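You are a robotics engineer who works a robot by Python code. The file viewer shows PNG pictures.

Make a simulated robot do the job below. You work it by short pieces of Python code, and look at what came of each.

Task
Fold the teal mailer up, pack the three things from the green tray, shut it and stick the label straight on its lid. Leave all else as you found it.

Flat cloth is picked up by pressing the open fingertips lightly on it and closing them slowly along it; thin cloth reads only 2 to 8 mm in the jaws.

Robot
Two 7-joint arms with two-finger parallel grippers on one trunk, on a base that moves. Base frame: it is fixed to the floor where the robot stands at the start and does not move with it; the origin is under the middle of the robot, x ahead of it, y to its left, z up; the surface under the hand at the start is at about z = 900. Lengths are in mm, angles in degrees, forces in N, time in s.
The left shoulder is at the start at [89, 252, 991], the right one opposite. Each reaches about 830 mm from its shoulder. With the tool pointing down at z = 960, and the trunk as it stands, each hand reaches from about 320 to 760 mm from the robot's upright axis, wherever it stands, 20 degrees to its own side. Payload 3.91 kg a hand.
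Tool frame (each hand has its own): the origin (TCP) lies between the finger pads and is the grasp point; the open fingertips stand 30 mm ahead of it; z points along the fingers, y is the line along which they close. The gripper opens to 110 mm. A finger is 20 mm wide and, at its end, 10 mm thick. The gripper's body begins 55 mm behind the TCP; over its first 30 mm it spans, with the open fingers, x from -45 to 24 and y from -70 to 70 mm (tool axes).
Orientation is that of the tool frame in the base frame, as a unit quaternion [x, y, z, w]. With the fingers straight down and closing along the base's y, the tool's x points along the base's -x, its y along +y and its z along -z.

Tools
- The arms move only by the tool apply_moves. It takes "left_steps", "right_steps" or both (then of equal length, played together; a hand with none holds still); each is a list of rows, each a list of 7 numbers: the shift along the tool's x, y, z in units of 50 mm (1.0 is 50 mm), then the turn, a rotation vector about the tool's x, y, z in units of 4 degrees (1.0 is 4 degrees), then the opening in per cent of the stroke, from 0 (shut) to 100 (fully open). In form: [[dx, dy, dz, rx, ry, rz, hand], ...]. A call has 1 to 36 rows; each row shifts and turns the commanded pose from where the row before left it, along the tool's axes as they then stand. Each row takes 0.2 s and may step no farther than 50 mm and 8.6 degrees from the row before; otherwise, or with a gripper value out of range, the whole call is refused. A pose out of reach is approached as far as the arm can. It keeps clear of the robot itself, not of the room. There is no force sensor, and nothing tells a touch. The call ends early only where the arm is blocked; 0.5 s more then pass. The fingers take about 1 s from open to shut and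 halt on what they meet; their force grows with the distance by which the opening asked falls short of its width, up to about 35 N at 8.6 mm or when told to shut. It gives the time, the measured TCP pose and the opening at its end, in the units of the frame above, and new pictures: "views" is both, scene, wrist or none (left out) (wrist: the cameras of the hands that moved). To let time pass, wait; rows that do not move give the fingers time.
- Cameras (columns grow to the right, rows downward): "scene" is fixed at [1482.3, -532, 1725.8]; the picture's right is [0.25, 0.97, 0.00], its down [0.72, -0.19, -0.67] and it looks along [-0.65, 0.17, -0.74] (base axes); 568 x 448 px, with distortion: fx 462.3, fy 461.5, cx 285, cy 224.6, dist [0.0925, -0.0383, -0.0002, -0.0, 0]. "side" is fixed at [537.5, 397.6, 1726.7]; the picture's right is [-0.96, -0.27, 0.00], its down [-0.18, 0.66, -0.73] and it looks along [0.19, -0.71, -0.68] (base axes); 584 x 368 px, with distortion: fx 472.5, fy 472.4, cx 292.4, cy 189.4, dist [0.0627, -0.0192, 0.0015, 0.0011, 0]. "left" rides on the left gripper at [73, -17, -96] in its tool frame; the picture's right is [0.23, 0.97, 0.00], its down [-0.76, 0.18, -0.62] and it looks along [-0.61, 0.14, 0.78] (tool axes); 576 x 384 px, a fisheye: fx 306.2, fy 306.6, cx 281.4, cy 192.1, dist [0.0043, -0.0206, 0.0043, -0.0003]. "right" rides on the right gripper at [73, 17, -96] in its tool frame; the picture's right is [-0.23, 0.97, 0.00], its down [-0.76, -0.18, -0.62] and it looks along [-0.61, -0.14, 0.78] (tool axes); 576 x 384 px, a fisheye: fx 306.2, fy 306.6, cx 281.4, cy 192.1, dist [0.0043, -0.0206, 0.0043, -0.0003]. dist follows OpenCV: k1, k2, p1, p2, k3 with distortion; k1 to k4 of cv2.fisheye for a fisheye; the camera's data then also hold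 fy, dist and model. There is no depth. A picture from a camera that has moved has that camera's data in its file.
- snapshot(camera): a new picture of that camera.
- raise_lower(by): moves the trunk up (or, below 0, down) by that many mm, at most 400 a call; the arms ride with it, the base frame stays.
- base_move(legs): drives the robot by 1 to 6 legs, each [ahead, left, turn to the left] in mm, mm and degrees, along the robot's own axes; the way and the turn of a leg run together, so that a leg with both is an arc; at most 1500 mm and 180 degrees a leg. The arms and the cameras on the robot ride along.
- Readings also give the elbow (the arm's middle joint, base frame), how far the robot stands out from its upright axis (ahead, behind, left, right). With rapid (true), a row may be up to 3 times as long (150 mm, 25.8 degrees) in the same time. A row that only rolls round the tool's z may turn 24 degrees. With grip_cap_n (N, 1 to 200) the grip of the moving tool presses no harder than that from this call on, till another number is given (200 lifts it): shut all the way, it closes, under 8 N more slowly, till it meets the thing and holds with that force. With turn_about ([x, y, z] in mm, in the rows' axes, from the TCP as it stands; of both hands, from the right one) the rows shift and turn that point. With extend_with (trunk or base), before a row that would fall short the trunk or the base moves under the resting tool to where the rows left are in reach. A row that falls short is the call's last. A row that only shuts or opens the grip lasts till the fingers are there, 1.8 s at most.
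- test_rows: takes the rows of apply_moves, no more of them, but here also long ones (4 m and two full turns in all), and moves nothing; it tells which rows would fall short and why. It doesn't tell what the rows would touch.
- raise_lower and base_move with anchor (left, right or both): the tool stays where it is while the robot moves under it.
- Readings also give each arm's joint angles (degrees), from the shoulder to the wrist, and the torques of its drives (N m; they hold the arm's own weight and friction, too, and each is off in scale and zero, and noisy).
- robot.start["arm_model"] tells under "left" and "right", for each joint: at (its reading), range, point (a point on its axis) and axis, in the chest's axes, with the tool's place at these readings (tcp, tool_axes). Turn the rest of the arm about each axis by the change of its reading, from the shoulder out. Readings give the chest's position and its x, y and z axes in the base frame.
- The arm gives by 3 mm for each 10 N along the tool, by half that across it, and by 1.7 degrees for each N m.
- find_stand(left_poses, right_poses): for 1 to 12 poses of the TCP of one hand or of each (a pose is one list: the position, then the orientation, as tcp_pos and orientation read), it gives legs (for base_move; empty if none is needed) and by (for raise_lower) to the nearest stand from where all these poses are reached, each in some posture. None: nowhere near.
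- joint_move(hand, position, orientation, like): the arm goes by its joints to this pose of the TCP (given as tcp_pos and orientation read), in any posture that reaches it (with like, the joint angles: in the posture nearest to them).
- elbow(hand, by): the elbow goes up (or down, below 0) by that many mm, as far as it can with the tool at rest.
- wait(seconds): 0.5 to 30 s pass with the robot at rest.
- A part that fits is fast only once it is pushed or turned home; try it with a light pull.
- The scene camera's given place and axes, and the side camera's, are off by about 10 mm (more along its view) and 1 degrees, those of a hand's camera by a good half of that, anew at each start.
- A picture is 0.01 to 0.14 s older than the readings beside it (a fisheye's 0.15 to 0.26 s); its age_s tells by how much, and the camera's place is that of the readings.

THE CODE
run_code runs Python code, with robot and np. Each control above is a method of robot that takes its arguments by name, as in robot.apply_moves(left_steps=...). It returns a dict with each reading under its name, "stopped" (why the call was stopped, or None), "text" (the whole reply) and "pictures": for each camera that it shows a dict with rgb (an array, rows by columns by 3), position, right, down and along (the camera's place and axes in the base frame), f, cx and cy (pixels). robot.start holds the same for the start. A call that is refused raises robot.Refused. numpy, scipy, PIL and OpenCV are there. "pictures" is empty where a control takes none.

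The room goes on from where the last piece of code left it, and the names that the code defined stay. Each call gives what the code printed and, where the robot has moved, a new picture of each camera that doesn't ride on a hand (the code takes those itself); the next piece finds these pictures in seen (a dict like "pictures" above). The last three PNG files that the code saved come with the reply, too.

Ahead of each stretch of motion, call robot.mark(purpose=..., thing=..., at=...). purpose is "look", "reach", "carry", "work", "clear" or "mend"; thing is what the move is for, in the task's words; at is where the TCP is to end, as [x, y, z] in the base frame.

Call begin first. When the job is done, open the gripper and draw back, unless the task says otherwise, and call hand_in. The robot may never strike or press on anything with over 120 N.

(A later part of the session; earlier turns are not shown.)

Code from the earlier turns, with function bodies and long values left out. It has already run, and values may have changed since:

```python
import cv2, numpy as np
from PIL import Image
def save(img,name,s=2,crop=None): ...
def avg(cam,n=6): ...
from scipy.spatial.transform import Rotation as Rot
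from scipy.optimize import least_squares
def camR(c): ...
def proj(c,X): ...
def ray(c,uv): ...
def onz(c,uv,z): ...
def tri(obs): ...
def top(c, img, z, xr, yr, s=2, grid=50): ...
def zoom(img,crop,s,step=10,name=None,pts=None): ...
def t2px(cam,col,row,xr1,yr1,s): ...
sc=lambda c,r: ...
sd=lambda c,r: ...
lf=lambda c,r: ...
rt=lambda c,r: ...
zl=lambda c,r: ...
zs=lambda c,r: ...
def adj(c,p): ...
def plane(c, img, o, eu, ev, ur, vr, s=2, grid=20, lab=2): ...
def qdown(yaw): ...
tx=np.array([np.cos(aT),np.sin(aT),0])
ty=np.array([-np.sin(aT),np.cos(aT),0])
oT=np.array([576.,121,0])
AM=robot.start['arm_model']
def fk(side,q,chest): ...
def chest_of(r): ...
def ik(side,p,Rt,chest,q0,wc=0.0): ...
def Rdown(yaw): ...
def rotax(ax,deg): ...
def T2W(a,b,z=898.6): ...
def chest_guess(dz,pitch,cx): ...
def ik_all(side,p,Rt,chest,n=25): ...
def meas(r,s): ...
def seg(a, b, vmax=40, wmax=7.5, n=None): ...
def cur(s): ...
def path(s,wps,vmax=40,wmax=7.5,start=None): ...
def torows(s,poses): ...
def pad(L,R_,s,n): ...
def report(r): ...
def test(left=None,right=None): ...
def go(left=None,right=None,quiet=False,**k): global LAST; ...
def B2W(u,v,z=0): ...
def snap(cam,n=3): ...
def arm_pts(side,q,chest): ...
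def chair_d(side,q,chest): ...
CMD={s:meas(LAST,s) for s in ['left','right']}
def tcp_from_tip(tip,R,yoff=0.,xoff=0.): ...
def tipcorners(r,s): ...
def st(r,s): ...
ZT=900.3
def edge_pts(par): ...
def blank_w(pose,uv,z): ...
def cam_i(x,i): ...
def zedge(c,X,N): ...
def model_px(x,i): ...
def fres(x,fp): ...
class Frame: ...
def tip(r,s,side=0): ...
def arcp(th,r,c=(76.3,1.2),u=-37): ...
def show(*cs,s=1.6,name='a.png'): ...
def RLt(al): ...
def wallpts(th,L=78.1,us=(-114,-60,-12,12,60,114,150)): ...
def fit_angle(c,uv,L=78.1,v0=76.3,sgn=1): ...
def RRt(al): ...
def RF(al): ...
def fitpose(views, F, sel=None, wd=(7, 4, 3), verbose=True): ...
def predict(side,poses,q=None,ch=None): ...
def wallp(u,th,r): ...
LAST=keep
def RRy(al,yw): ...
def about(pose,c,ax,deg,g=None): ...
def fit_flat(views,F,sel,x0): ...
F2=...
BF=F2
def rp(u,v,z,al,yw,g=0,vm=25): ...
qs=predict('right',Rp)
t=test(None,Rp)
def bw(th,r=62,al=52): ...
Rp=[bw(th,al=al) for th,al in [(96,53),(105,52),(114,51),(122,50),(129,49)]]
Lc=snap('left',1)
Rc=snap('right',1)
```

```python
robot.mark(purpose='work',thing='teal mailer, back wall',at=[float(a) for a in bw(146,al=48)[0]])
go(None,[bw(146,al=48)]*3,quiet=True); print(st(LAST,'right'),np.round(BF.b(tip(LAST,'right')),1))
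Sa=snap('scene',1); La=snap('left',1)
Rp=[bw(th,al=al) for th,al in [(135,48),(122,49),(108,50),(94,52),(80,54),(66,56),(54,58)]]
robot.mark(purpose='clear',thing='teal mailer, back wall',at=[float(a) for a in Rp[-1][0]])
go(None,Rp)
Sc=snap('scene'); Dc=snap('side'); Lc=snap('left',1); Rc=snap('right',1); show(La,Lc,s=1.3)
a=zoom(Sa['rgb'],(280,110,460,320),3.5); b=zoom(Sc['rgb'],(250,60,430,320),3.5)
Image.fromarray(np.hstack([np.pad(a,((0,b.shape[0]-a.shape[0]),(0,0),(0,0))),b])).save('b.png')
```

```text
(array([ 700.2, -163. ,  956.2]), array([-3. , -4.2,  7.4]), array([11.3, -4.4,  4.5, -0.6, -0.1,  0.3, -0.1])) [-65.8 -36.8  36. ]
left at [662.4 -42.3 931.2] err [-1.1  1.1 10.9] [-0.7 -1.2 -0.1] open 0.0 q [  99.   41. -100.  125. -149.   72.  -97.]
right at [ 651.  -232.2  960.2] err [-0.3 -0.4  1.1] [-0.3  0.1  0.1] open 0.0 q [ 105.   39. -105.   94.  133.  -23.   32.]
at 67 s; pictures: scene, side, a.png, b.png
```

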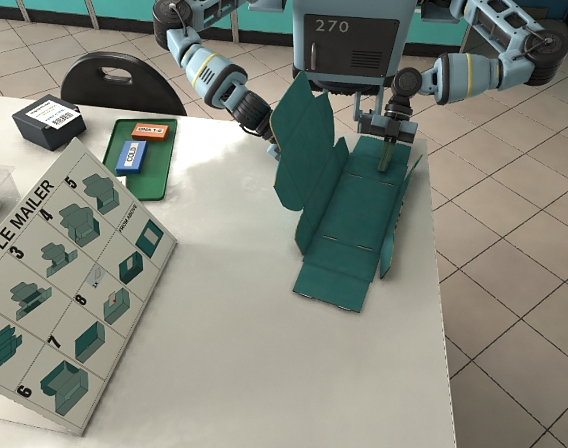

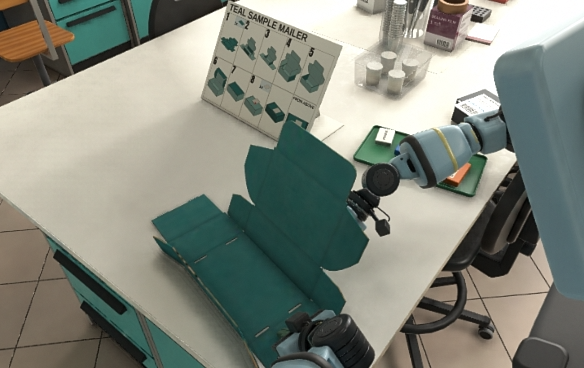

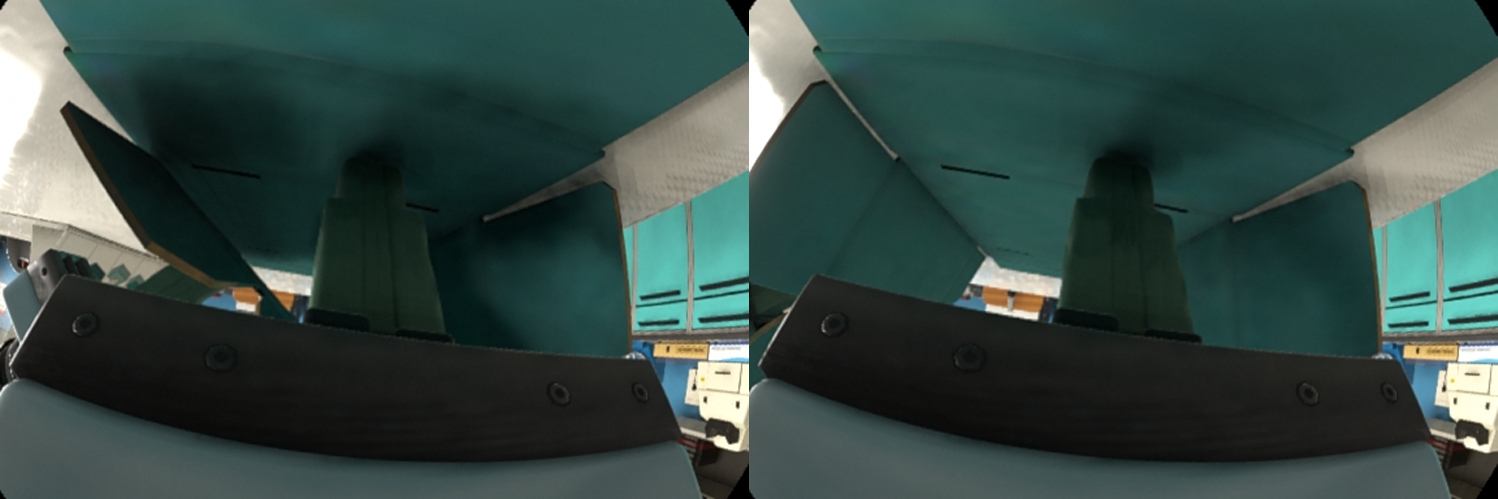

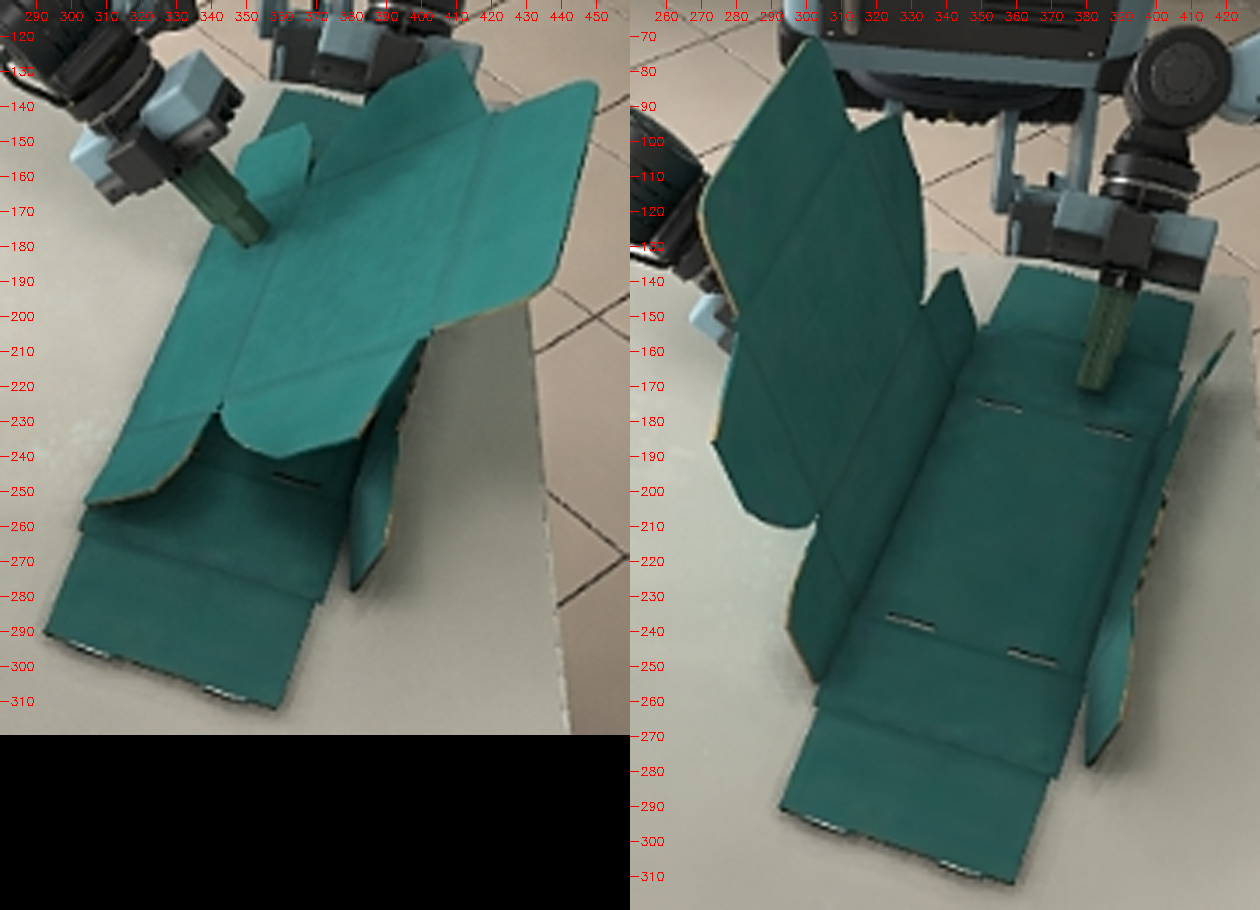

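```python
HZ=1.1
def PAN():
    d={}
    d['base']=(None,None,None,[(-118,-76.4),(118,-76.4),(118,76.4),(-118,76.4)])
    d['front']=('base',(0,76.4),(0,1),[(-114,76.4),(114,76.4),(114,154.4),(12,154.4),(0,144),(-12,154.4),(-114,154.4)])
    d['back']=('base',(0,-76.4),(0,-1),[(-114,-76.4),(114,-76.4),(114,-155.5),(-114,-155.5)])
    d['lid']=('back',(0,-156),(0,-1),[(-107,-156),(107,-156),(107,-306),(-107,-306)])
    d['tuck']=('lid',(0,-306),(0,-1),[(-102.7,-306),(102.7,-306),(102.7,-358),(96,-371),(82,-377),(-82,-377),(-96,-371),(-102.7,-358),])
    for n,s in(('P',1),('N',-1)):
        d['ef'+n]=('front',(s*114,0),(s,0),[(s*114,80.5),(s*184,80.5),(s*188,85),(s*188,137.3),(s*163,149.5),(s*114,152.7)])
        d['eb'+n]=('back',(s*114,0),(s,0),[(s*114,-80.5),(s*184,-80.5),(s*188,-85),(s*188,-137.3),(s*163,-149.5),(s*114,-152.7)])
        d['d'+n]=('lid',(s*107,0),(s,0),[(s*107,-159),(s*122,-162),(s*140,-174),(s*160,-196),(s*176.5,-222),(s*176.5,-273.5),(s*107,-299)])
        d['o'+n]=('base',(s*118,0),(s,0),[(s*118,-78.3),(s*195.5,-78.3),(s*195.5,78.3),(s*118,78.3)])
        d['s'+n]=('o'+n,(s*195.5,0),(s,0),[(s*195.5,-75),(s*202.3,-75),(s*202.3,75),(s*195.5,75)])
        d['i'+n]=('s'+n,(s*202.3,0),(s,0),[(s*202.3,-74.5),(s*279.7,-70.8),(s*279.7,70.8),(s*202.3,74.5)])
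    return d
PN=PAN()
def ptf(name,A):
    par,c,n,_=PN[name]
    if par is None:
        R=rotax([0,0,1],A['a']) if A['a'] else np.eye(3)
        R=R@Rot.from_euler('xy',[A.get('roll',0),A.get('pitch',0)],degrees=True).as_matrix()
        return R,np.array([A['x'],A['y'],ZT+A.get('z',0)])
    R,t=ptf(par,A); ax=np.cross([n[0],n[1],0],[0,0,1]); Rh=Rot.from_rotvec(ax*np.radians(A.get(name,0))).as_matrix(); c3=np.array([c[0],c[1],HZ])
    return R@Rh,t+R@(c3-Rh@c3)
def ppt(name,uv,A,z=HZ):
    R,t=ptf(name,A); uv=np.atleast_2d(np.array(uv,float)); return np.c_[uv,np.full(len(uv),z)]@R.T+t
def overlay(c,A,crop,s,panels=None,step=10,col=(255,0,255)):
    o=zoom(c['rgb'],crop,s,step); x0,y0=crop[:2]
    for n in panels or PN:
        poly=np.array(PN[n][3],float); pts=np.vstack([np.linspace(poly[i],poly[(i+1)%len(poly)],6) for i in range(len(poly))])
        X=ppt(n,pts,A); ok=((X-c['position'])@c['along'])>5; p=(proj(c,X)-[x0,y0]+.5)*s
        for i in range(len(p)-1):
            if ok[i] and ok[i+1] and np.abs(p[i:i+2]).max()<5000: cv2.line(o,tuple(p[i].astype(int).tolist()),tuple(p[i+1].astype(int).tolist()),col,1,cv2.LINE_AA)
    return o
def fitA(A,free,obs,prior=0.02):
    A=dict(A); x0=np.array([A.get(k,0) for k in free],float)
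    def f(x):
        B=dict(A); B.update(zip(free,x)); r=[]
        for c,n,uv,px in obs:
            if len(uv)==2: r+=list(proj(c,ppt(n,uv,B))[0]-px)
            else:
                L=proj(c,ppt(n,np.linspace(uv[:2],uv[2:],60),B)); k=np.argmin(np.linalg.norm(L[:-1]-px,axis=1)); t=L[k+1]-L[k]; t/=np.linalg.norm(t); r.append(t[0]*(px[1]-L[k][1])-t[1]*(px[0]-L[k][0]))
        return np.r_[r,(x-x0)*prior]
    s=least_squares(f,x0,loss='soft_l1'); A.update(zip(free,s.x))
    print({k:round(float(A[k]),1) for k in free},'res',np.round(s.fun[:-len(free)],1)); return A
def hst(*ims,name='a.png'):
    h=max(i.shape[0] for i in ims); Image.fromarray(np.hstack([np.pad(i,((0,h-i.shape[0]),(0,6),(0,0))) for i in ims])).save(name)
A=dict(x=BF.x,y=BF.y,a=BF.a,front=78,back=70)
z_=lambda c,r:np.array([250+(c-630)/3.5-.5,60+r/3.5-.5])
obs=[(Sc,'back',(114,-155.5),z_(817,519)),(Sc,'back',(-114,-155.5),z_(923,304)),(Sc,'lid',(107,-306),z_(736,320)),(Sc,'lid',(-107,-306),z_(856,130)),(Sc,'dP',(176.5,-273.5),z_(711,440)),(Sc,'dN',(-176.5,-273.5),z_(899,116)),
(Sc,'ebP',(188,-137.3),z_(787,628)),(Sc,'ebN',(-188,-137.3),z_(958,268)),(Sc,'efN',(-188,137.3),z_(1231,331)),(Sc,'efP',(188,137.3),z_(1121,722)),(Sc,'front',(114,154.4),z_(1135,612)),(Sc,'tuck',(82,-377),z_(706,180))]
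A=fitA(A,['front','back','lid','tuck','dP','dN','ebP','ebN','efP','efN'],obs)
hst(overlay(Sc,A,(250,60,430,320),3.5),overlay(Dc,A,(140,110,380,368),3.5))
```

```text
{'front': 77.1, 'back': 66.9, 'lid': 0.7, 'tuck': -0.5, 'dP': -0.6, 'dN': -1.8, 'ebP': 0.0, 'ebN': -0.8, 'efP': -11.0, 'efN': -9.5} res [ 0.1  0.6 -0.   0.3  0.1 -0.1 -0.3 -2.2  0.   0.3 -0.1 -1.3  0.  -0.8
 -0.1 -0.5  0.3 -0.6 -0.   0.1  0.4 -1.7  0.1  2.3]
at 67 s; pictures: a.png
```

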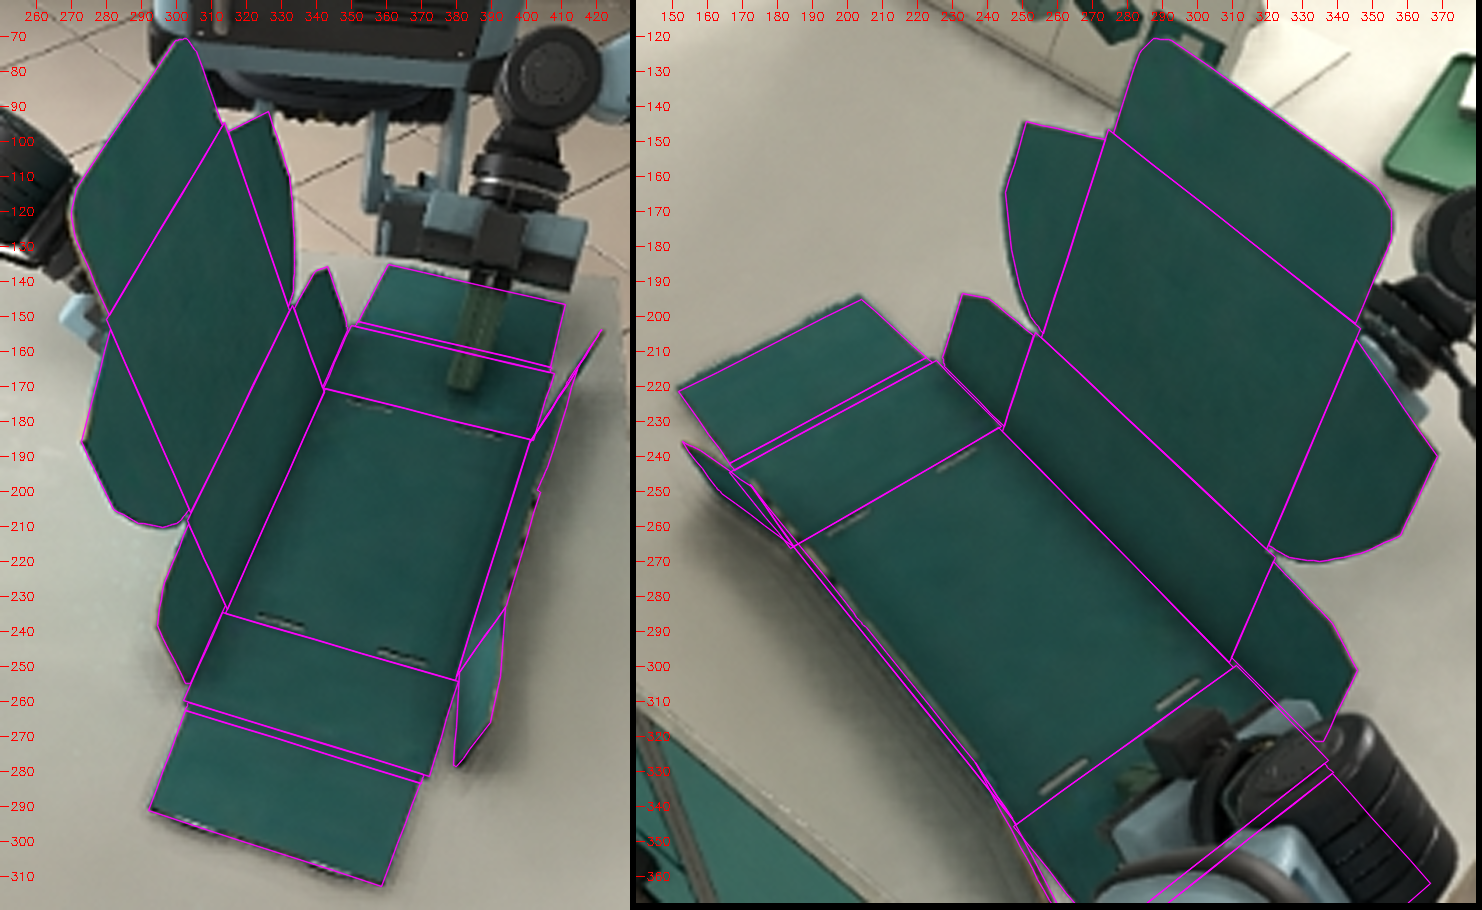

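```python
Rp=[bw(th,al=al) for th,al in [(66,56),(80,54),(94,52),(108,50),(122,49),(134,48),(143,48),(150,48)]]
robot.mark(purpose='work',thing='teal mailer, set the back wall crease',at=[float(a) for a in Rp[-1][0]])
go(None,Rp,quiet=True); print(st(LAST,'right'),np.round(BF.b(tip(LAST,'right')),1))
LAST=robot.wait(seconds=12); print(st(LAST,'right'),np.round(BF.b(tip(LAST,'right')),1))
Sa=snap('scene',1)
Rp=[bw(th,al=al) for th,al in [(137,48),(124,49),(110,50),(96,52),(82,54),(69,56),(58,58)]]
robot.mark(purpose='clear',thing='teal mailer, back wall',at=[float(a) for a in Rp[-1][0]])
go(None,Rp)
Sc=snap('scene'); Dc=snap('side')
hst(overlay(Sc,A,(250,60,430,320),3.5),overlay(Sa,dict(A,back=140),(280,100,460,320),3.5))
```

```text
(array([ 700. , -161.9,  955.9]), array([-4.5, -5. , 10.8]), array([10. , -4.5,  3.3, -0.8, -0.2,  0.4, -0. ])) [-66.7 -36.   35.7]
(array([ 702.9, -160.5,  951.7]), array([-1.6, -3.6,  6.6]), array([13.2, -3.2,  4.7, -0.3, -0. ,  0.3,  0. ])) [-65.1 -33.3  31.4]
left at [663.3 -43.3 931.7] err [-0.2  0.1 11.4] [-0.7 -1.2  0.1] open 0.0 q [  99.   41. -100.  125. -149.   72.  -97.]
right at [ 653.1 -229.5  960.4] err [-0.3 -0.6 -1.1] [-0.2 -0.2  0.2] open 0.0 q [ 105.   38. -104.   93.  133.  -24.   32.]
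at 84 s; pictures: scene, side, a.png
```

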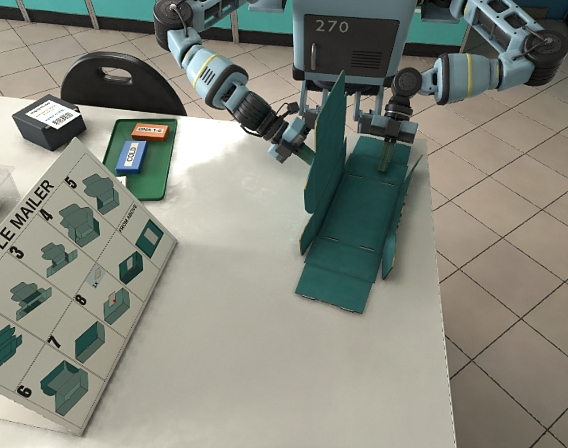

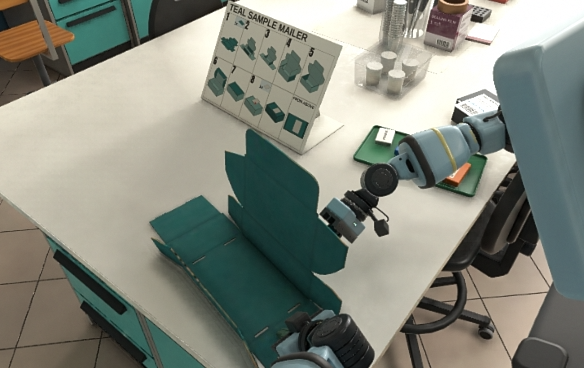

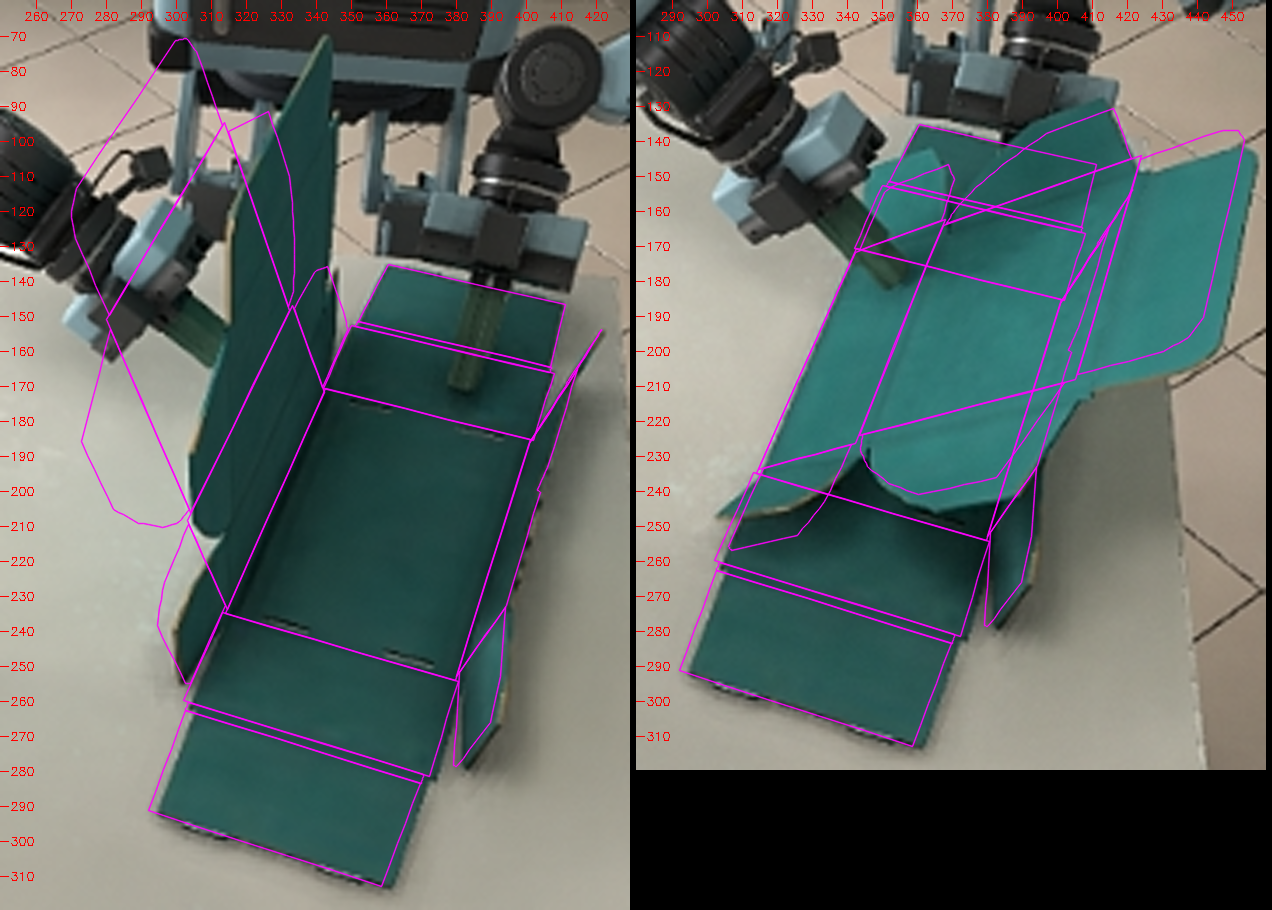

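```python
Sc=snap('scene'); Dc=snap('side')
BF=fitpose([Sc,Dc],BF,lambda uv:(np.abs(uv[:,1])<78)); RA=Rdown(BF.a); A.update(x=BF.x,y=BF.y,a=BF.a,back=88)
hst(overlay(Sc,A,(270,60,440,320),3.5),overlay(Dc,A,(140,110,380,368),3.5))
ch=chest_of(LAST)
for u_ in (-40,0,30,60,90):
    for tl in (0,10,20):
        R_=rotax(BF.u,-6)@RF(tl); q,e,mg=ik('left',tcp_from_tip(wallp(u_,84,40),R_),R_,ch,[110,25,-100,60,-85,75,-150],0.3); print(u_,tl,round(e,1),round(mg),np.round(q))
```

```text
pose [ 790.74 -151.27  -34.58] [36, 20] rms px 0.34
-40 0 0.0 17 [ 110.   22.  -96.   60.  -82.   82. -155.]
-40 10 0.0 26 [ 111.   29.  -96.   74.  -89.   72. -146.]
-40 20 0.0 35 [ 110.   34.  -98.   86.  -99.   63. -137.]
0 0 0.0 7 [ 109.   11.  -94.   38.  -82.   84. -165.]
0 10 0.0 18 [ 109.   21.  -95.   59.  -87.   73. -154.]
0 20 0.0 28 [ 110.   28.  -97.   73.  -95.   63. -144.]
30 0 10.3 0 [ 107.    3.  -86.   23.  -90.   85. -172.]
30 10 0.0 10 [ 108.   14.  -94.   44.  -86.   74. -162.]
30 20 0.0 21 [ 109.   22.  -96.   62.  -92.   63. -151.]
60 0 29.7 0 [ 107.    1.  -87.   20.  -90.   80. -172.]
60 10 5.1 0 [ 107.    4.  -87.   24.  -90.   76. -172.]
60 20 0.0 13 [ 108.   15.  -95.   48.  -90.   64. -159.]
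90 0 49.4 0 [ 107.    0.  -88.   18.  -90.   75. -172.]
90 10 24.5 0 [ 107.    1.  -88.   20.  -90.   71. -172.]
90 20 0.6 0 [ 106.    4.  -88.   24.  -90.   66. -172.]
at 84 s; pictures: a.png
```

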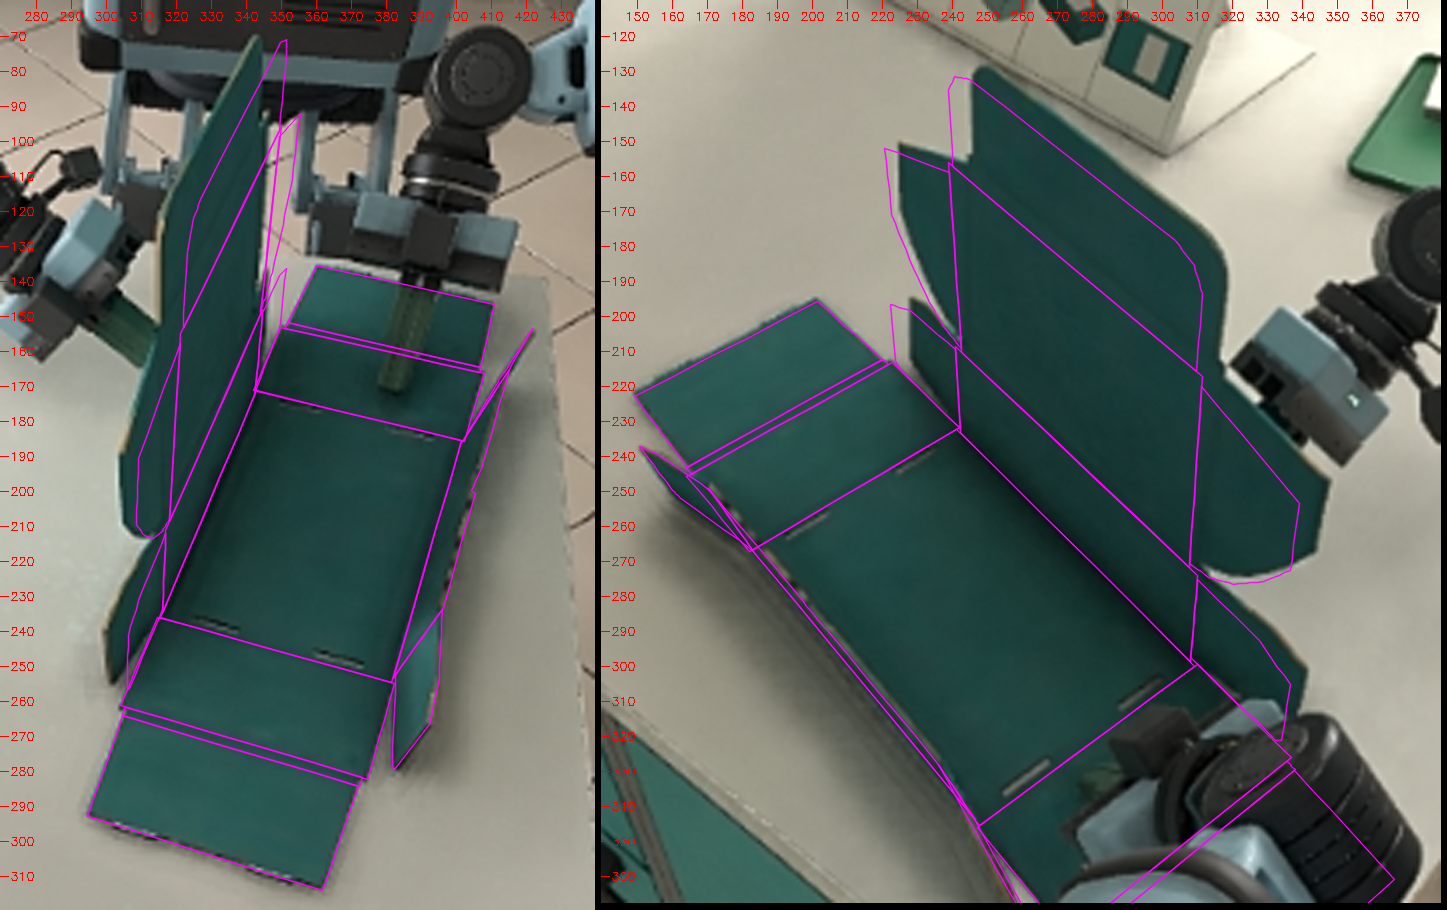

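```python
from matplotlib.path import Path as _MP
```

```text
Traceback (most recent call last):
  File "code52", line 2, in <module>
    from matplotlib.path import Path as _MP
ModuleNotFoundError: No module named 'matplotlib'
at 84 s; pictures: none, as the robot has not moved
```

```python
A.update(back=85,ebP=-8,ebN=-8,dN=-7,lid=0,tuck=0,dP=0)
def boxpts(x,y,z,st=7):
    g=[np.linspace(a,b,max(2,int(np.ceil((b-a)/st))+1)) for a,b in (x,y,z)]; G=np.stack(np.meshgrid(*g,indexing='ij'),-1)
    m=np.zeros(G.shape[:3],bool); m[[0,-1]]=True; m[:,[0,-1]]=True; m[:,:,[0,-1]]=True; return G[m]
def handpts(side,g):
    h=g/2; cy=-17 if side=='left' else 17; d={}
    for n,s in(('f+',1),('f-',-1)):
        d[n]=np.vstack([boxpts((-10,10),sorted((s*h,s*(h+10))),(5,30),5),boxpts((-11,11),sorted((s*h,s*(h+15))),(-55,5))])
    w=max(57,h+15)
    d['body']=np.vstack([boxpts((-22,24),(-w,w),(-70,-55)),boxpts((-25,25),(-57,57),(-115,-70)),boxpts((-45,-20),(-18,18),(-112,-62))])
    d['cam']=boxpts((55,95),(cy-20,cy+20),(-122,-84))
    d['wrist']=np.array([[r*np.cos(a),r*np.sin(a),z] for z,r in[(-120,38),(-140,40),(-160,48),(-190,55),(-220,48)] for a in np.linspace(0,6.28,24)])
    return d
def pdist(name,A,X):
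    R,t=ptf(name,A); q=(X-t)@R; poly=np.array(PN[name][3],float); p=q[:,:2]; dm=np.full(len(p),1e9); ins=np.zeros(len(p),bool)
    for i in range(len(poly)):
        a,b=poly[i],poly[(i+1)%len(poly)]; ab=b-a; s=np.clip((p-a)@ab/(ab@ab),0,1); dm=np.minimum(dm,np.linalg.norm(p-a-s[:,None]*ab,axis=1))
        if a[1]!=b[1]: ins^=((a[1]>p[:,1])!=(b[1]>p[:,1]))&(p[:,0]<a[0]+(p[:,1]-a[1])*ab[0]/ab[1])
    return np.hypot(np.where(ins,0,dm),q[:,2]-HZ)-1
def clear(side,poses,As,thr=12,skip=(),arm=True,q0=None):
    qs=predict(side,poses,q0) if arm else [None]*len(poses); ch=chest_of(LAST)
    for i,(p,R,g) in enumerate(poses):
        Ai=As[i] if isinstance(As,list) else As; out=[]
        for hn,H in handpts(side,g).items():
            X=H@R.T+p
            if X[:,2].min()-ZT<thr and hn[0]!='f': out.append((hn,'table',round(X[:,2].min()-ZT)))
            for n in PN:
                if (hn[0],n) in skip: continue
                d=pdist(n,Ai,X).min()
                if d<thr: out.append((hn,n,round(d)))
        if arm:
            pts=fk(side,qs[i],ch)[2]; X=np.linspace(pts[3],pts[5],12); rad=np.r_[[65]*7,72,72,60,50,50]
            for n in PN:
                d=(pdist(n,Ai,X)-rad).min()
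                if d<thr+10: out.append(('forearm',n,round(d)))
            rg=np.array(AM[side]['range']); mg=np.minimum(qs[i]-rg[:,0],rg[:,1]-qs[i])
            if mg.min()<6: out.append(('joint',int(mg.argmin())+1,round(mg.min())))
            if side=='right' and chair_d(side,qs[i],ch)<125: out.append(('chair',round(chair_d(side,qs[i],ch))))
        if out: print(i,out)
    return qs
def T(u,v,z,R,g,vm=35,yo=0.): return (tcp_from_tip(BF.w(u,v,z),R,yo),R,g,vm)
Rp=path('right',[T(-170,-150,85,RRt(35),0),T(-255,-110,105,RRt(12),10),T(-250,20,110,RF(8),25),T(-150,88,112,RF(26),40),T(-98,87,92,RF(28),40),T(-68,84,40,RF(28),40,20)])
qs=clear('right',Rp,A); print(len(Rp),np.round(qs[-1]))
def T2(a,b,z): return oT+a*tx+b*ty+np.array([0,0,ZT+z])
cF=T2(185,-215,0); aF=67.5
def movebox(pose,F0,F1): 
    Rm=F1.R@F0.R.T; return (F1.o+Rm@(pose[0]-F0.o),Rm@pose[1],pose[2])
Fs=[Frame(BF.x+(cF[0]-BF.x)*min(1,t*1.3),BF.y+(cF[1]-BF.y)*min(1,t*1.3),BF.a+(aF-BF.a)*t) for t in np.linspace(0,1,17)[1:]]
Rr=[movebox(Rp[-1],BF,F) for F in Fs]
q2=clear('right',Rr,[dict(A,x=F.x,y=F.y,a=F.a,front=90) for F in Fs],q0=qs[-1],skip=[('f','front')]); print(np.round(q2[-1]))
```

```text
11 [('joint', 2, 0)]
12 [('joint', 2, -3)]
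13 [('joint', 2, -6)]
14 [('joint', 2, -10)]
15 [('joint', 2, -14)]
16 [('joint', 2, -14)]
17 [('joint', 2, -14)]
18 [('f+', 'front', 11), ('joint', 2, -14)]
19 [('f+', 'front', 11), ('joint', 2, -14)]
20 [('f+', 'front', 10), ('joint', 2, -14)]
21 [('f+', 'front', 9), ('joint', 2, -15)]
22 [ 122.  -38. -149.   32.  125.  -60.   77.]
0 [('joint', 2, -11)]
1 [('joint', 2, -9)]
2 [('joint', 2, -6)]
3 [('joint', 2, -5)]
4 [('joint', 2, -3)]
5 [('joint', 2, -3)]
6 [('joint', 2, -7)]
7 [('joint', 2, -18)]
8 [('joint', 2, -19)]
9 [('joint', 3, -20)]
10 [('joint', 3, -23)]
11 [('joint', 3, -26)]
12 [('joint', 3, -29)]
13 [('joint', 3, -32)]
14 [('joint', 3, -36)]
15 [('joint', 3, -38)]
[ 157.  -32. -185.  111.   84.   53.   39.]
at 84 s; pictures: none, as the robot has not moved
```

```python
RB=Rdown(-22.5)
RPn=RF(10)
Lp=path('left',[(CMD['left'][0]+[0,0,28],None,0,28),T(-115,55,90,RF(28),20),T(-62,87,98,RF(15),40,28),T(-45,85,40,RPn,40,22)])
Rp=path('right',[T(-90,-230,85,RRt(35),0),(tcp_from_tip(T2(130,-570,150),RB),RB,40)])
ql=clear('left',Lp,A); qr=clear('right',Rp,A); print(len(Lp),len(Rp),np.round(ql[-1]),np.round(qr[-1]))
Fs=[Frame(BF.x+(cF[0]-BF.x)*t,BF.y+(cF[1]-BF.y)*t,BF.a+(aF-BF.a)*t) for t in np.linspace(0,1,19)[1:]]
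As=[dict(A,x=F.x,y=F.y,a=F.a,front=90) for F in Fs]
Lr=[movebox(Lp[-1],BF,F) for F in Fs]
q2=clear('left',Lr,As,q0=ql[-1],skip=[('f','front')]); print(np.round(q2[-1]))
clear('right',[Rp[-1]]*len(Fs),As,q0=qr[-1],thr=30);
print([np.round([(F.o-oT)@tx,(F.o-oT)@ty]) for F in Fs[::4]]); test(Lp,Rp);
```

```text
4 [('f+', 'front', 11)]
7 [('f+', 'front', 12)]
8 [('f+', 'front', 11)]
9 [('f+', 'front', 10)]
10 9 [ 109.   28.  -94.   76.  -96.   77. -143.] [ 154.   52. -135.  105.  113.  -77.   40.]
[108.   4. -92.  89. -94.  97.  -6.]
[array([ 296., -172.]), array([ 270., -182.]), array([ 244., -192.]), array([ 218., -202.]), array([ 192., -212.])]
every row is in reach
at 84 s; pictures: scene, side
```

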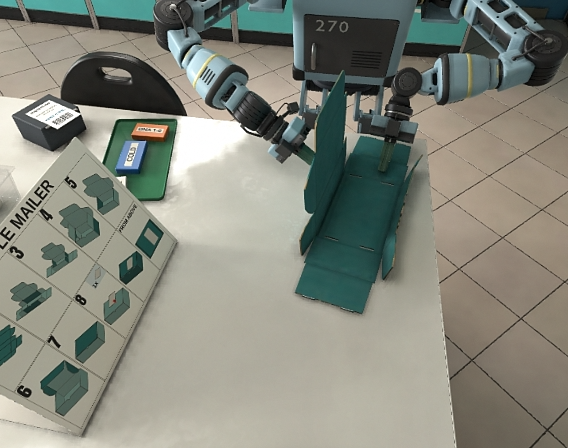

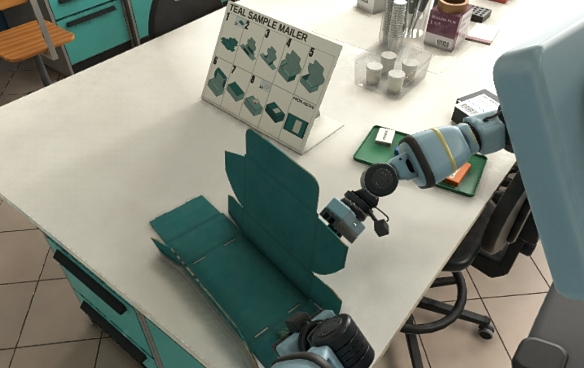

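```python
robot.mark(purpose='reach',thing='teal mailer, front wall',at=[float(a) for a in Lp[-1][0]])
go(Lp,Rp)
p0=cur('left'); go([(p0[0],p0[1],0)],None,quiet=True); print(LAST['left_opening'])
o=BF.w(0,8.6,0); F0=Frame(o[0],o[1],BF.a)
ts=np.linspace(0,1,21)[1:]; ts=ts-0.35*np.sin(2*np.pi*ts)/(2*np.pi)
Fs=[Frame(F0.x+(cF[0]-F0.x)*t,F0.y+(cF[1]-F0.y)*t,F0.a+(aF-F0.a)*t) for t in ts]
Lr=[movebox(cur('left'),F0,F) for F in Fs]
robot.mark(purpose='carry',thing='teal mailer, turn it to face the robot',at=[float(a) for a in Lr[-1][0]])
go(Lr); BF=Fs[-1]
Sc=snap('scene'); Dc=snap('side')
BF=fitpose([Sc,Dc],BF,lambda uv:(np.abs(uv[:,1])<78)); A.update(x=BF.x,y=BF.y,a=BF.a,front=90)
hst(overlay(Sc,A,(220,60,480,260),3.2),overlay(Dc,A,(220,130,460,368),2.8))
```

```text
left at [797.6 -51.7 970.1] err [-0.   1.1  0.3] [ 0.  -0.4 -0.2] open 39.6 q [ 109.   29.  -93.   78.  -97.   78. -142.]
right at [ 477.6 -456.  1077.6] err [-0.4 -0.6 -2.7] [ 0.1 -0.  -0.2] open 39.8 q [ 146.   57. -122.  106.  107.  -84.   43.]
2.7
left at [ 575.4 -166.3  970.9] err [ 0.6 -0.7  1.1] [-0.2 -0.1  0.1] open 2.7 q [107.   4. -91.  87. -95.  98.  -7.]
right at [ 478.2 -456.  1077.7] err [ 0.2 -0.6 -2.6] [ 0.1 -0.  -0.2] open 39.8 q [ 145.   57. -122.  106.  107.  -84.   43.]
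pose [ 665.49 -150.53   67.42] [43, 8] rms px 0.33
at 94 s; pictures: scene, side, a.png
```

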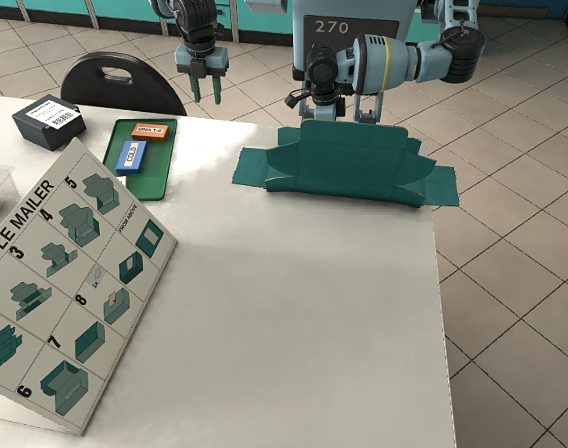

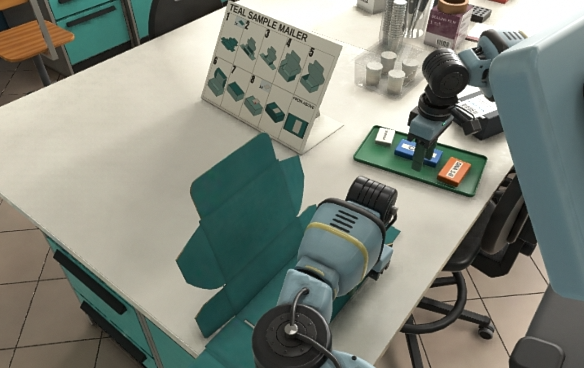

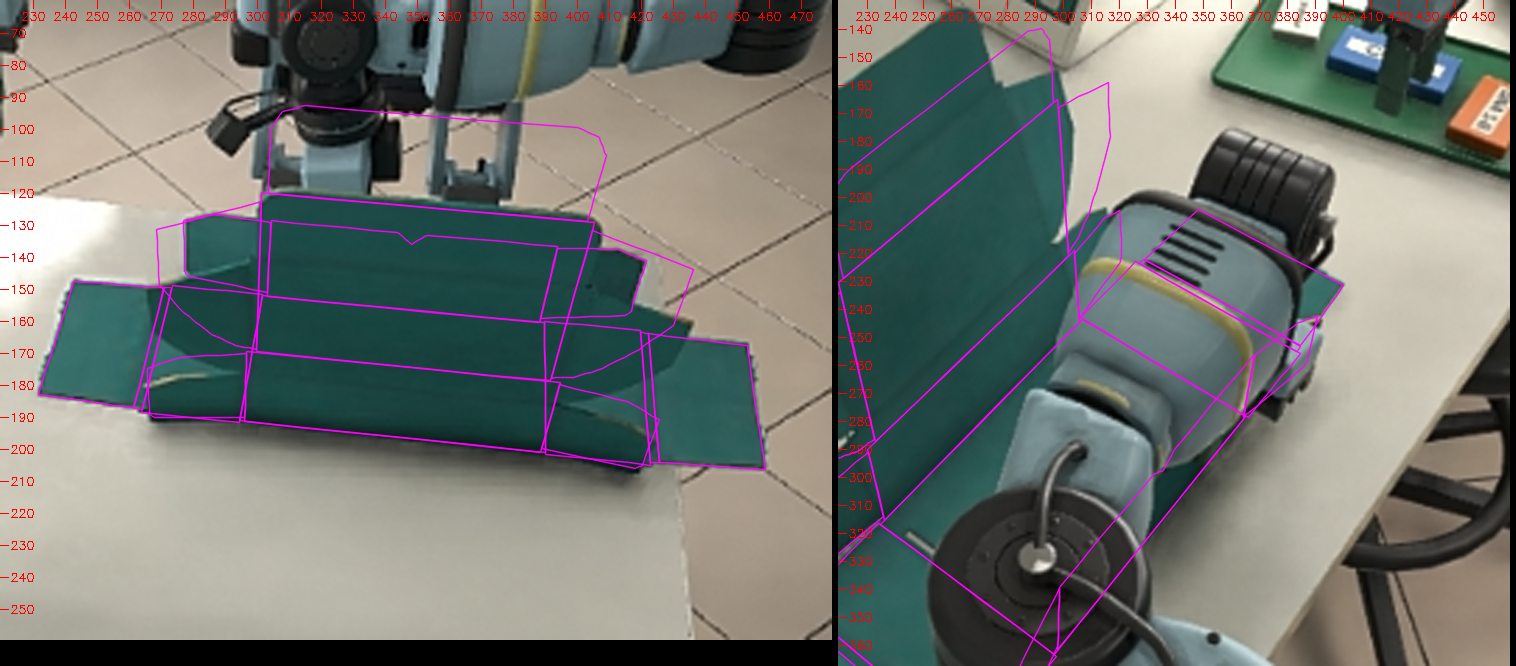

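```python
z1=lambda c,r:np.array([220+c/3.2-.5,60+r/3.2-.5]); z2=lambda c,r:np.array([220+(c-838)/2.8-.5,130+r/2.8-.5])
obs=[(Sc,'dP',(176.5,-273.5),z1(693,321)),(Sc,'tuck',(-60,-377,60,-377),z1(430,199)),(Dc,'lid',(-107,-306),z2(1000,87)),(Dc,'dN',(-176.5,-273.5),z2(1051,72)),(Dc,'back',(-114,-155.5),z2(1055,243)),(Sc,'ebN',(-188,-137.3),z1(144,386)),(Sc,'ebP',(188,-137.3),z1(649,436))]
A=fitA(A,['back','lid','dP','dN','ebP','ebN'],obs)
LAST=robot.wait(seconds=8); S_=snap('scene'); D_=snap('side')
hst(overlay(S_,A,(220,60,480,260),3.2),overlay(D_,A,(160,110,400,368),2.8))
```

```text
{'back': 71.1, 'lid': 1.6, 'dP': 1.5, 'dN': -14.4, 'ebP': -6.5, 'ebN': -7.8} res [ 0.5 -0.  -0.1  0.4 -1.9  0.  -0.6  0.   0.2  0.1  0.   3.1  0.2]
at 102 s; pictures: scene, side, a.png
```

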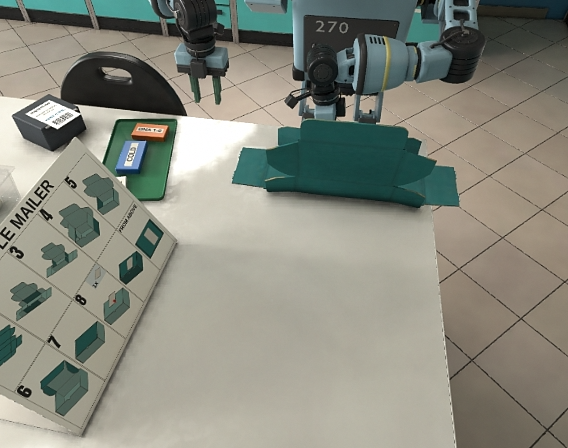

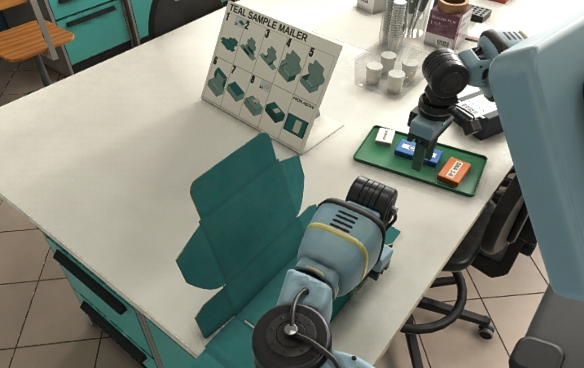

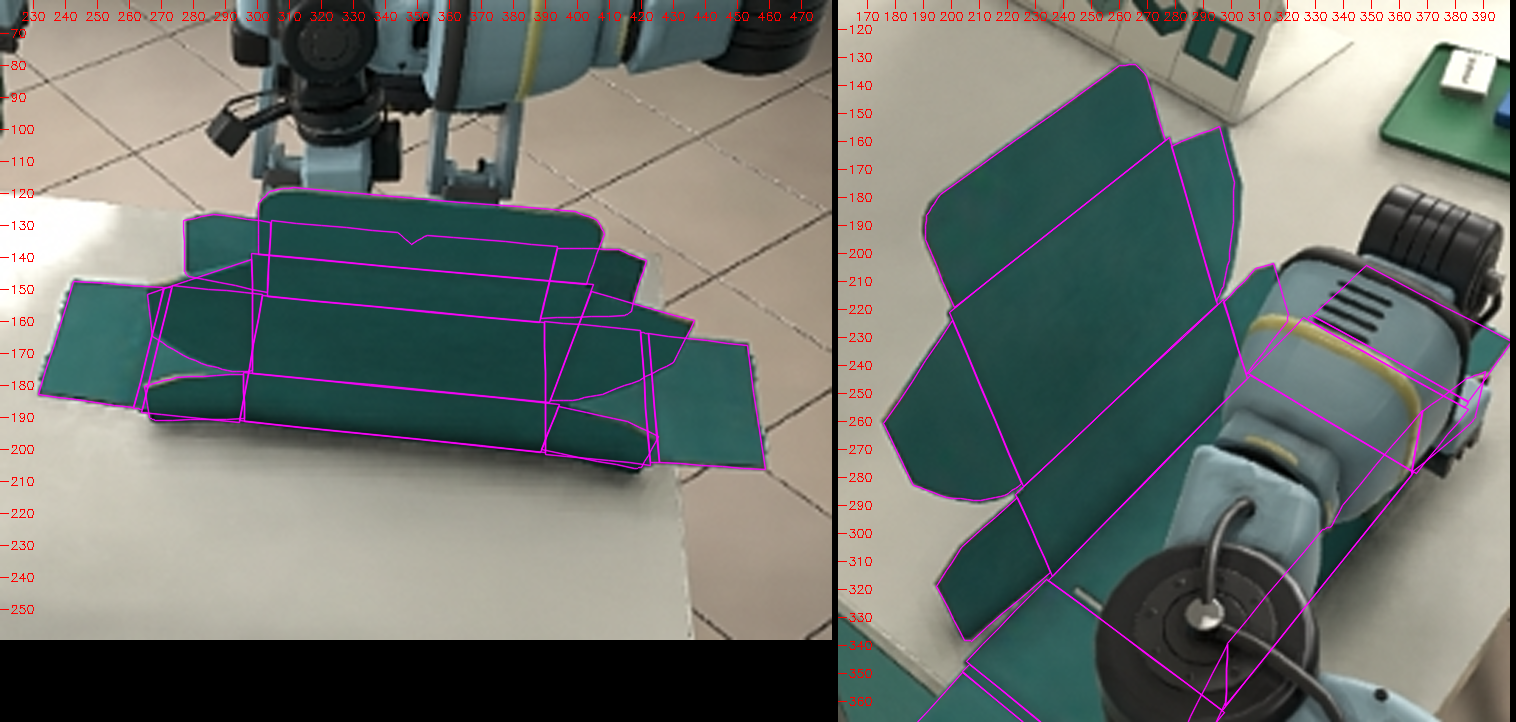

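```python
RA=Rdown(BF.a); RB=Rdown(BF.a-90)
def RO(s,al,yw=0,roll=0):   # s=+1 left end, -1 right end; al: lean outward; yw: fingers turn towards the lid; roll: lean back
    R=rotax(BF.v,s*al)@RB if al else RB.copy()
    if yw: R=rotax([0,0,1],s*yw)@R
    if roll: R=rotax(BF.u,roll)@R
    return R
def supp(R,n,g=0):   # offset of the closed fingertips' centre from a face with normal n
    return 10*abs(R[:,0]@n)+10*abs(R[:,1]@n)
def earpose(name,A,th,R,s_=52,h=25,gap=0):
    sg=1 if name[-1]=='P' else -1; vs=1 if name[1]=='f' else -1
    B=dict(A); B[name]=th; Rm,_=ptf(name,B); n=-Rm[:,2]; X=ppt(name,[(sg*(114+s_),vs*(76.4+h))],B,z=0)[0]
    return (tcp_from_tip(X+n*(supp(R,n)*0.9+gap),R),R,0)
p0=cur('left')
Lp=[(p0[0],p0[1],30)]
e0=earpose('ebP',A,A['ebP'],RO(1,50,0,15),gap=9); e1=(e0[0]+BF.u*45+[0,0,8],e0[1],0)
Lp+=path('left',[(p0[0]+[0,0,58]+BF.u*8,p0[1],30,30),T(90,65,115,rotax([0,0,1],-45)@RA,10),T(215,0,95,RO(1,25),0),T(232,-85,60,RO(1,42,0,8),0),e1,e0+(23,)],start=Lp[-1])
RPr=rotax(BF.u,-7)@RF(15)
Rp=[cur('right')]*3
Rp+=path('right',[T(-200,75,135,rotax([0,0,1],-25)@RF(8),36),T(-92,91,102,RPr,36),(tcp_from_tip(wallp(-72,82,38),RPr),RPr,36,22)])
A.update(front=81)
ql=clear('left',Lp,A,skip=[('f','front')]); qr=clear('right',Rp,A,skip=[('f','front')]); print(len(Lp),len(Rp),np.round(ql[-1]),np.round(qr[-1]))
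n=max(len(Lp),len(Rp)); print([round(np.linalg.norm(Lp[min(i,len(Lp)-1)][0]-Rp[min(i,len(Rp)-1)][0])) for i in range(n)])
sw=[(-6,0,15,50),(10,0,15,50),(28,0,13,50),(46,4,10,50),(64,10,6,49),(82,17,3,48),(100,24,0,47),(118,31,0,46),(134,38,0,45),(148,45,0,45)]
Le=[earpose('ebP',A,th,RO(1,al,yw,ro)) for th,yw,ro,al in sw]
print('ear'); q=clear('left',Le,[dict(A,ebP=s[0],back=b) for s,b in zip(sw,[71,75,78,78,78,78,76,74,72,72])],q0=ql[-1],skip=[('f','ebP')]); print(np.round(q[-1]))
```

```text
19 [('joint', 7, 4)]
20 [('joint', 7, -2)]
21 [('joint', 7, -4)]
22 [('f+', 'ebP', 4), ('f-', 'ebP', 3)]
23 [('f+', 'ebP', 3), ('f-', 'ebP', 3), ('joint', 7, -12)]
24 20 [  99.    9.  -63.   -0.  -68.   99. -184.] [ 124.   28. -113.  114.   89.  -55.   -6.]
[325, 320, 318, 319, 320, 322, 323, 324, 326, 328, 332, 336, 330, 326, 322, 319, 335, 347, 360, 375, 371, 370, 351, 334]
ear
0 [('joint', 7, -13)]
1 [('joint', 7, -20)]
2 [('joint', 4, -30)]
3 [('joint', 4, -46)]
4 [('joint', 4, -61)]
5 [('joint', 4, -72)]
6 [('joint', 4, -80)]
7 [('joint', 4, -83)]
8 [('joint', 4, -85)]
9 [('joint', 4, -86)]
[ 117.  -41.  -59.  -84.  -49.   68. -196.]
at 102 s; pictures: none, as the robot has not moved
```

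```python
BFk=BF; Ak=dict(A)
o=BF.w(0,58,0); BF=Frame(o[0],o[1],BF.a); A.update(x=BF.x,y=BF.y)
ch=chest_of(LAST)
def chk(side,pose,q0):
    q,e,mg=ik(side,pose[0],pose[1],ch,q0,0.3); return round(e,1),round(mg),np.round(q),np.round(fk(side,q,ch)[2][3][2])
q0=[105,35,-85,70,-75,80,-150]
for al,yw,ro in [(50,0,15),(50,0,0),(45,5,0),(45,10,0),(40,10,0)]:
    print(al,yw,ro,chk('left',earpose('ebP',A,-6,RO(1,al,yw,ro),gap=9),q0))
print('scoop',chk('left',T(262,0,-25,RO(1,50),0)[:3],q0)); print('scoop',chk('left',T(262,0,-25,RO(1,50,10),0)[:3],q0))
print('push',chk('left',T(95,0,130,RO(1,50),0)[:3],q0)); print('sq',chk('left',T(114,0,25,RO(1,0),0)[:3],q0))
print('front ear',chk('left',T(166,100,25,RO(1,45),0)[:3],q0),chk('left',T(66,38,25,RO(1,40),0)[:3],q0))
print('right pinch',chk('right',(tcp_from_tip(wallp(-72,82,38),RPr),RPr),[124,28,-113,114,89,-55,-6]))
BF=BFk; A=Ak
```

```text
50 0 15 (np.float64(0.0), 11, array([  88.,   36.,  -69.,   56.,  -58.,   83., -161.]), np.float64(1088.0))
50 0 0 (np.float64(0.0), 7, array([  80.,   41.,  -60.,   70.,  -66.,   73., -165.]), np.float64(1069.0))
45 5 0 (np.float64(0.0), 16, array([  85.,   45.,  -69.,   77.,  -68.,   66., -156.]), np.float64(1090.0))
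45 10 0 (np.float64(0.0), 22, array([  86.,   47.,  -71.,   81.,  -69.,   60., -150.]), np.float64(1094.0))
40 10 0 (np.float64(0.0), 27, array([  89.,   47.,  -74.,   82.,  -73.,   62., -145.]), np.float64(1106.0))
scoop (np.float64(0.0), 1, array([  55.,   59.,  -42.,   88.,  -66.,   74., -171.]), np.float64(1048.0))
scoop (np.float64(0.0), 6, array([  62.,   68.,  -57.,   95.,  -59.,   56., -166.]), np.float64(1089.0))
push (np.float64(0.0), 36, array([  93.,   55.,  -71.,  108.,  -64.,   60., -136.]), np.float64(1136.0))
sq (np.float64(0.0), 32, array([ 111.,   34.,  -97.,  105.,  -92.,   83., -110.]), np.float64(1186.0))
front ear (np.float64(0.0), 20, array([  85.,   74.,  -82.,  124.,  -69.,   49., -146.]), np.float64(1142.0)) (np.float64(0.0), 29, array([  91.,   51.,  -83.,  115.,  -83.,   53., -125.]), np.float64(1115.0))
right pinch (np.float64(0.0), 19, array([ 119.,   32., -106.,  125.,   80.,  -62.,    5.]), np.float64(1224.0))
at 102 s; pictures: none, as the robot has not moved
```

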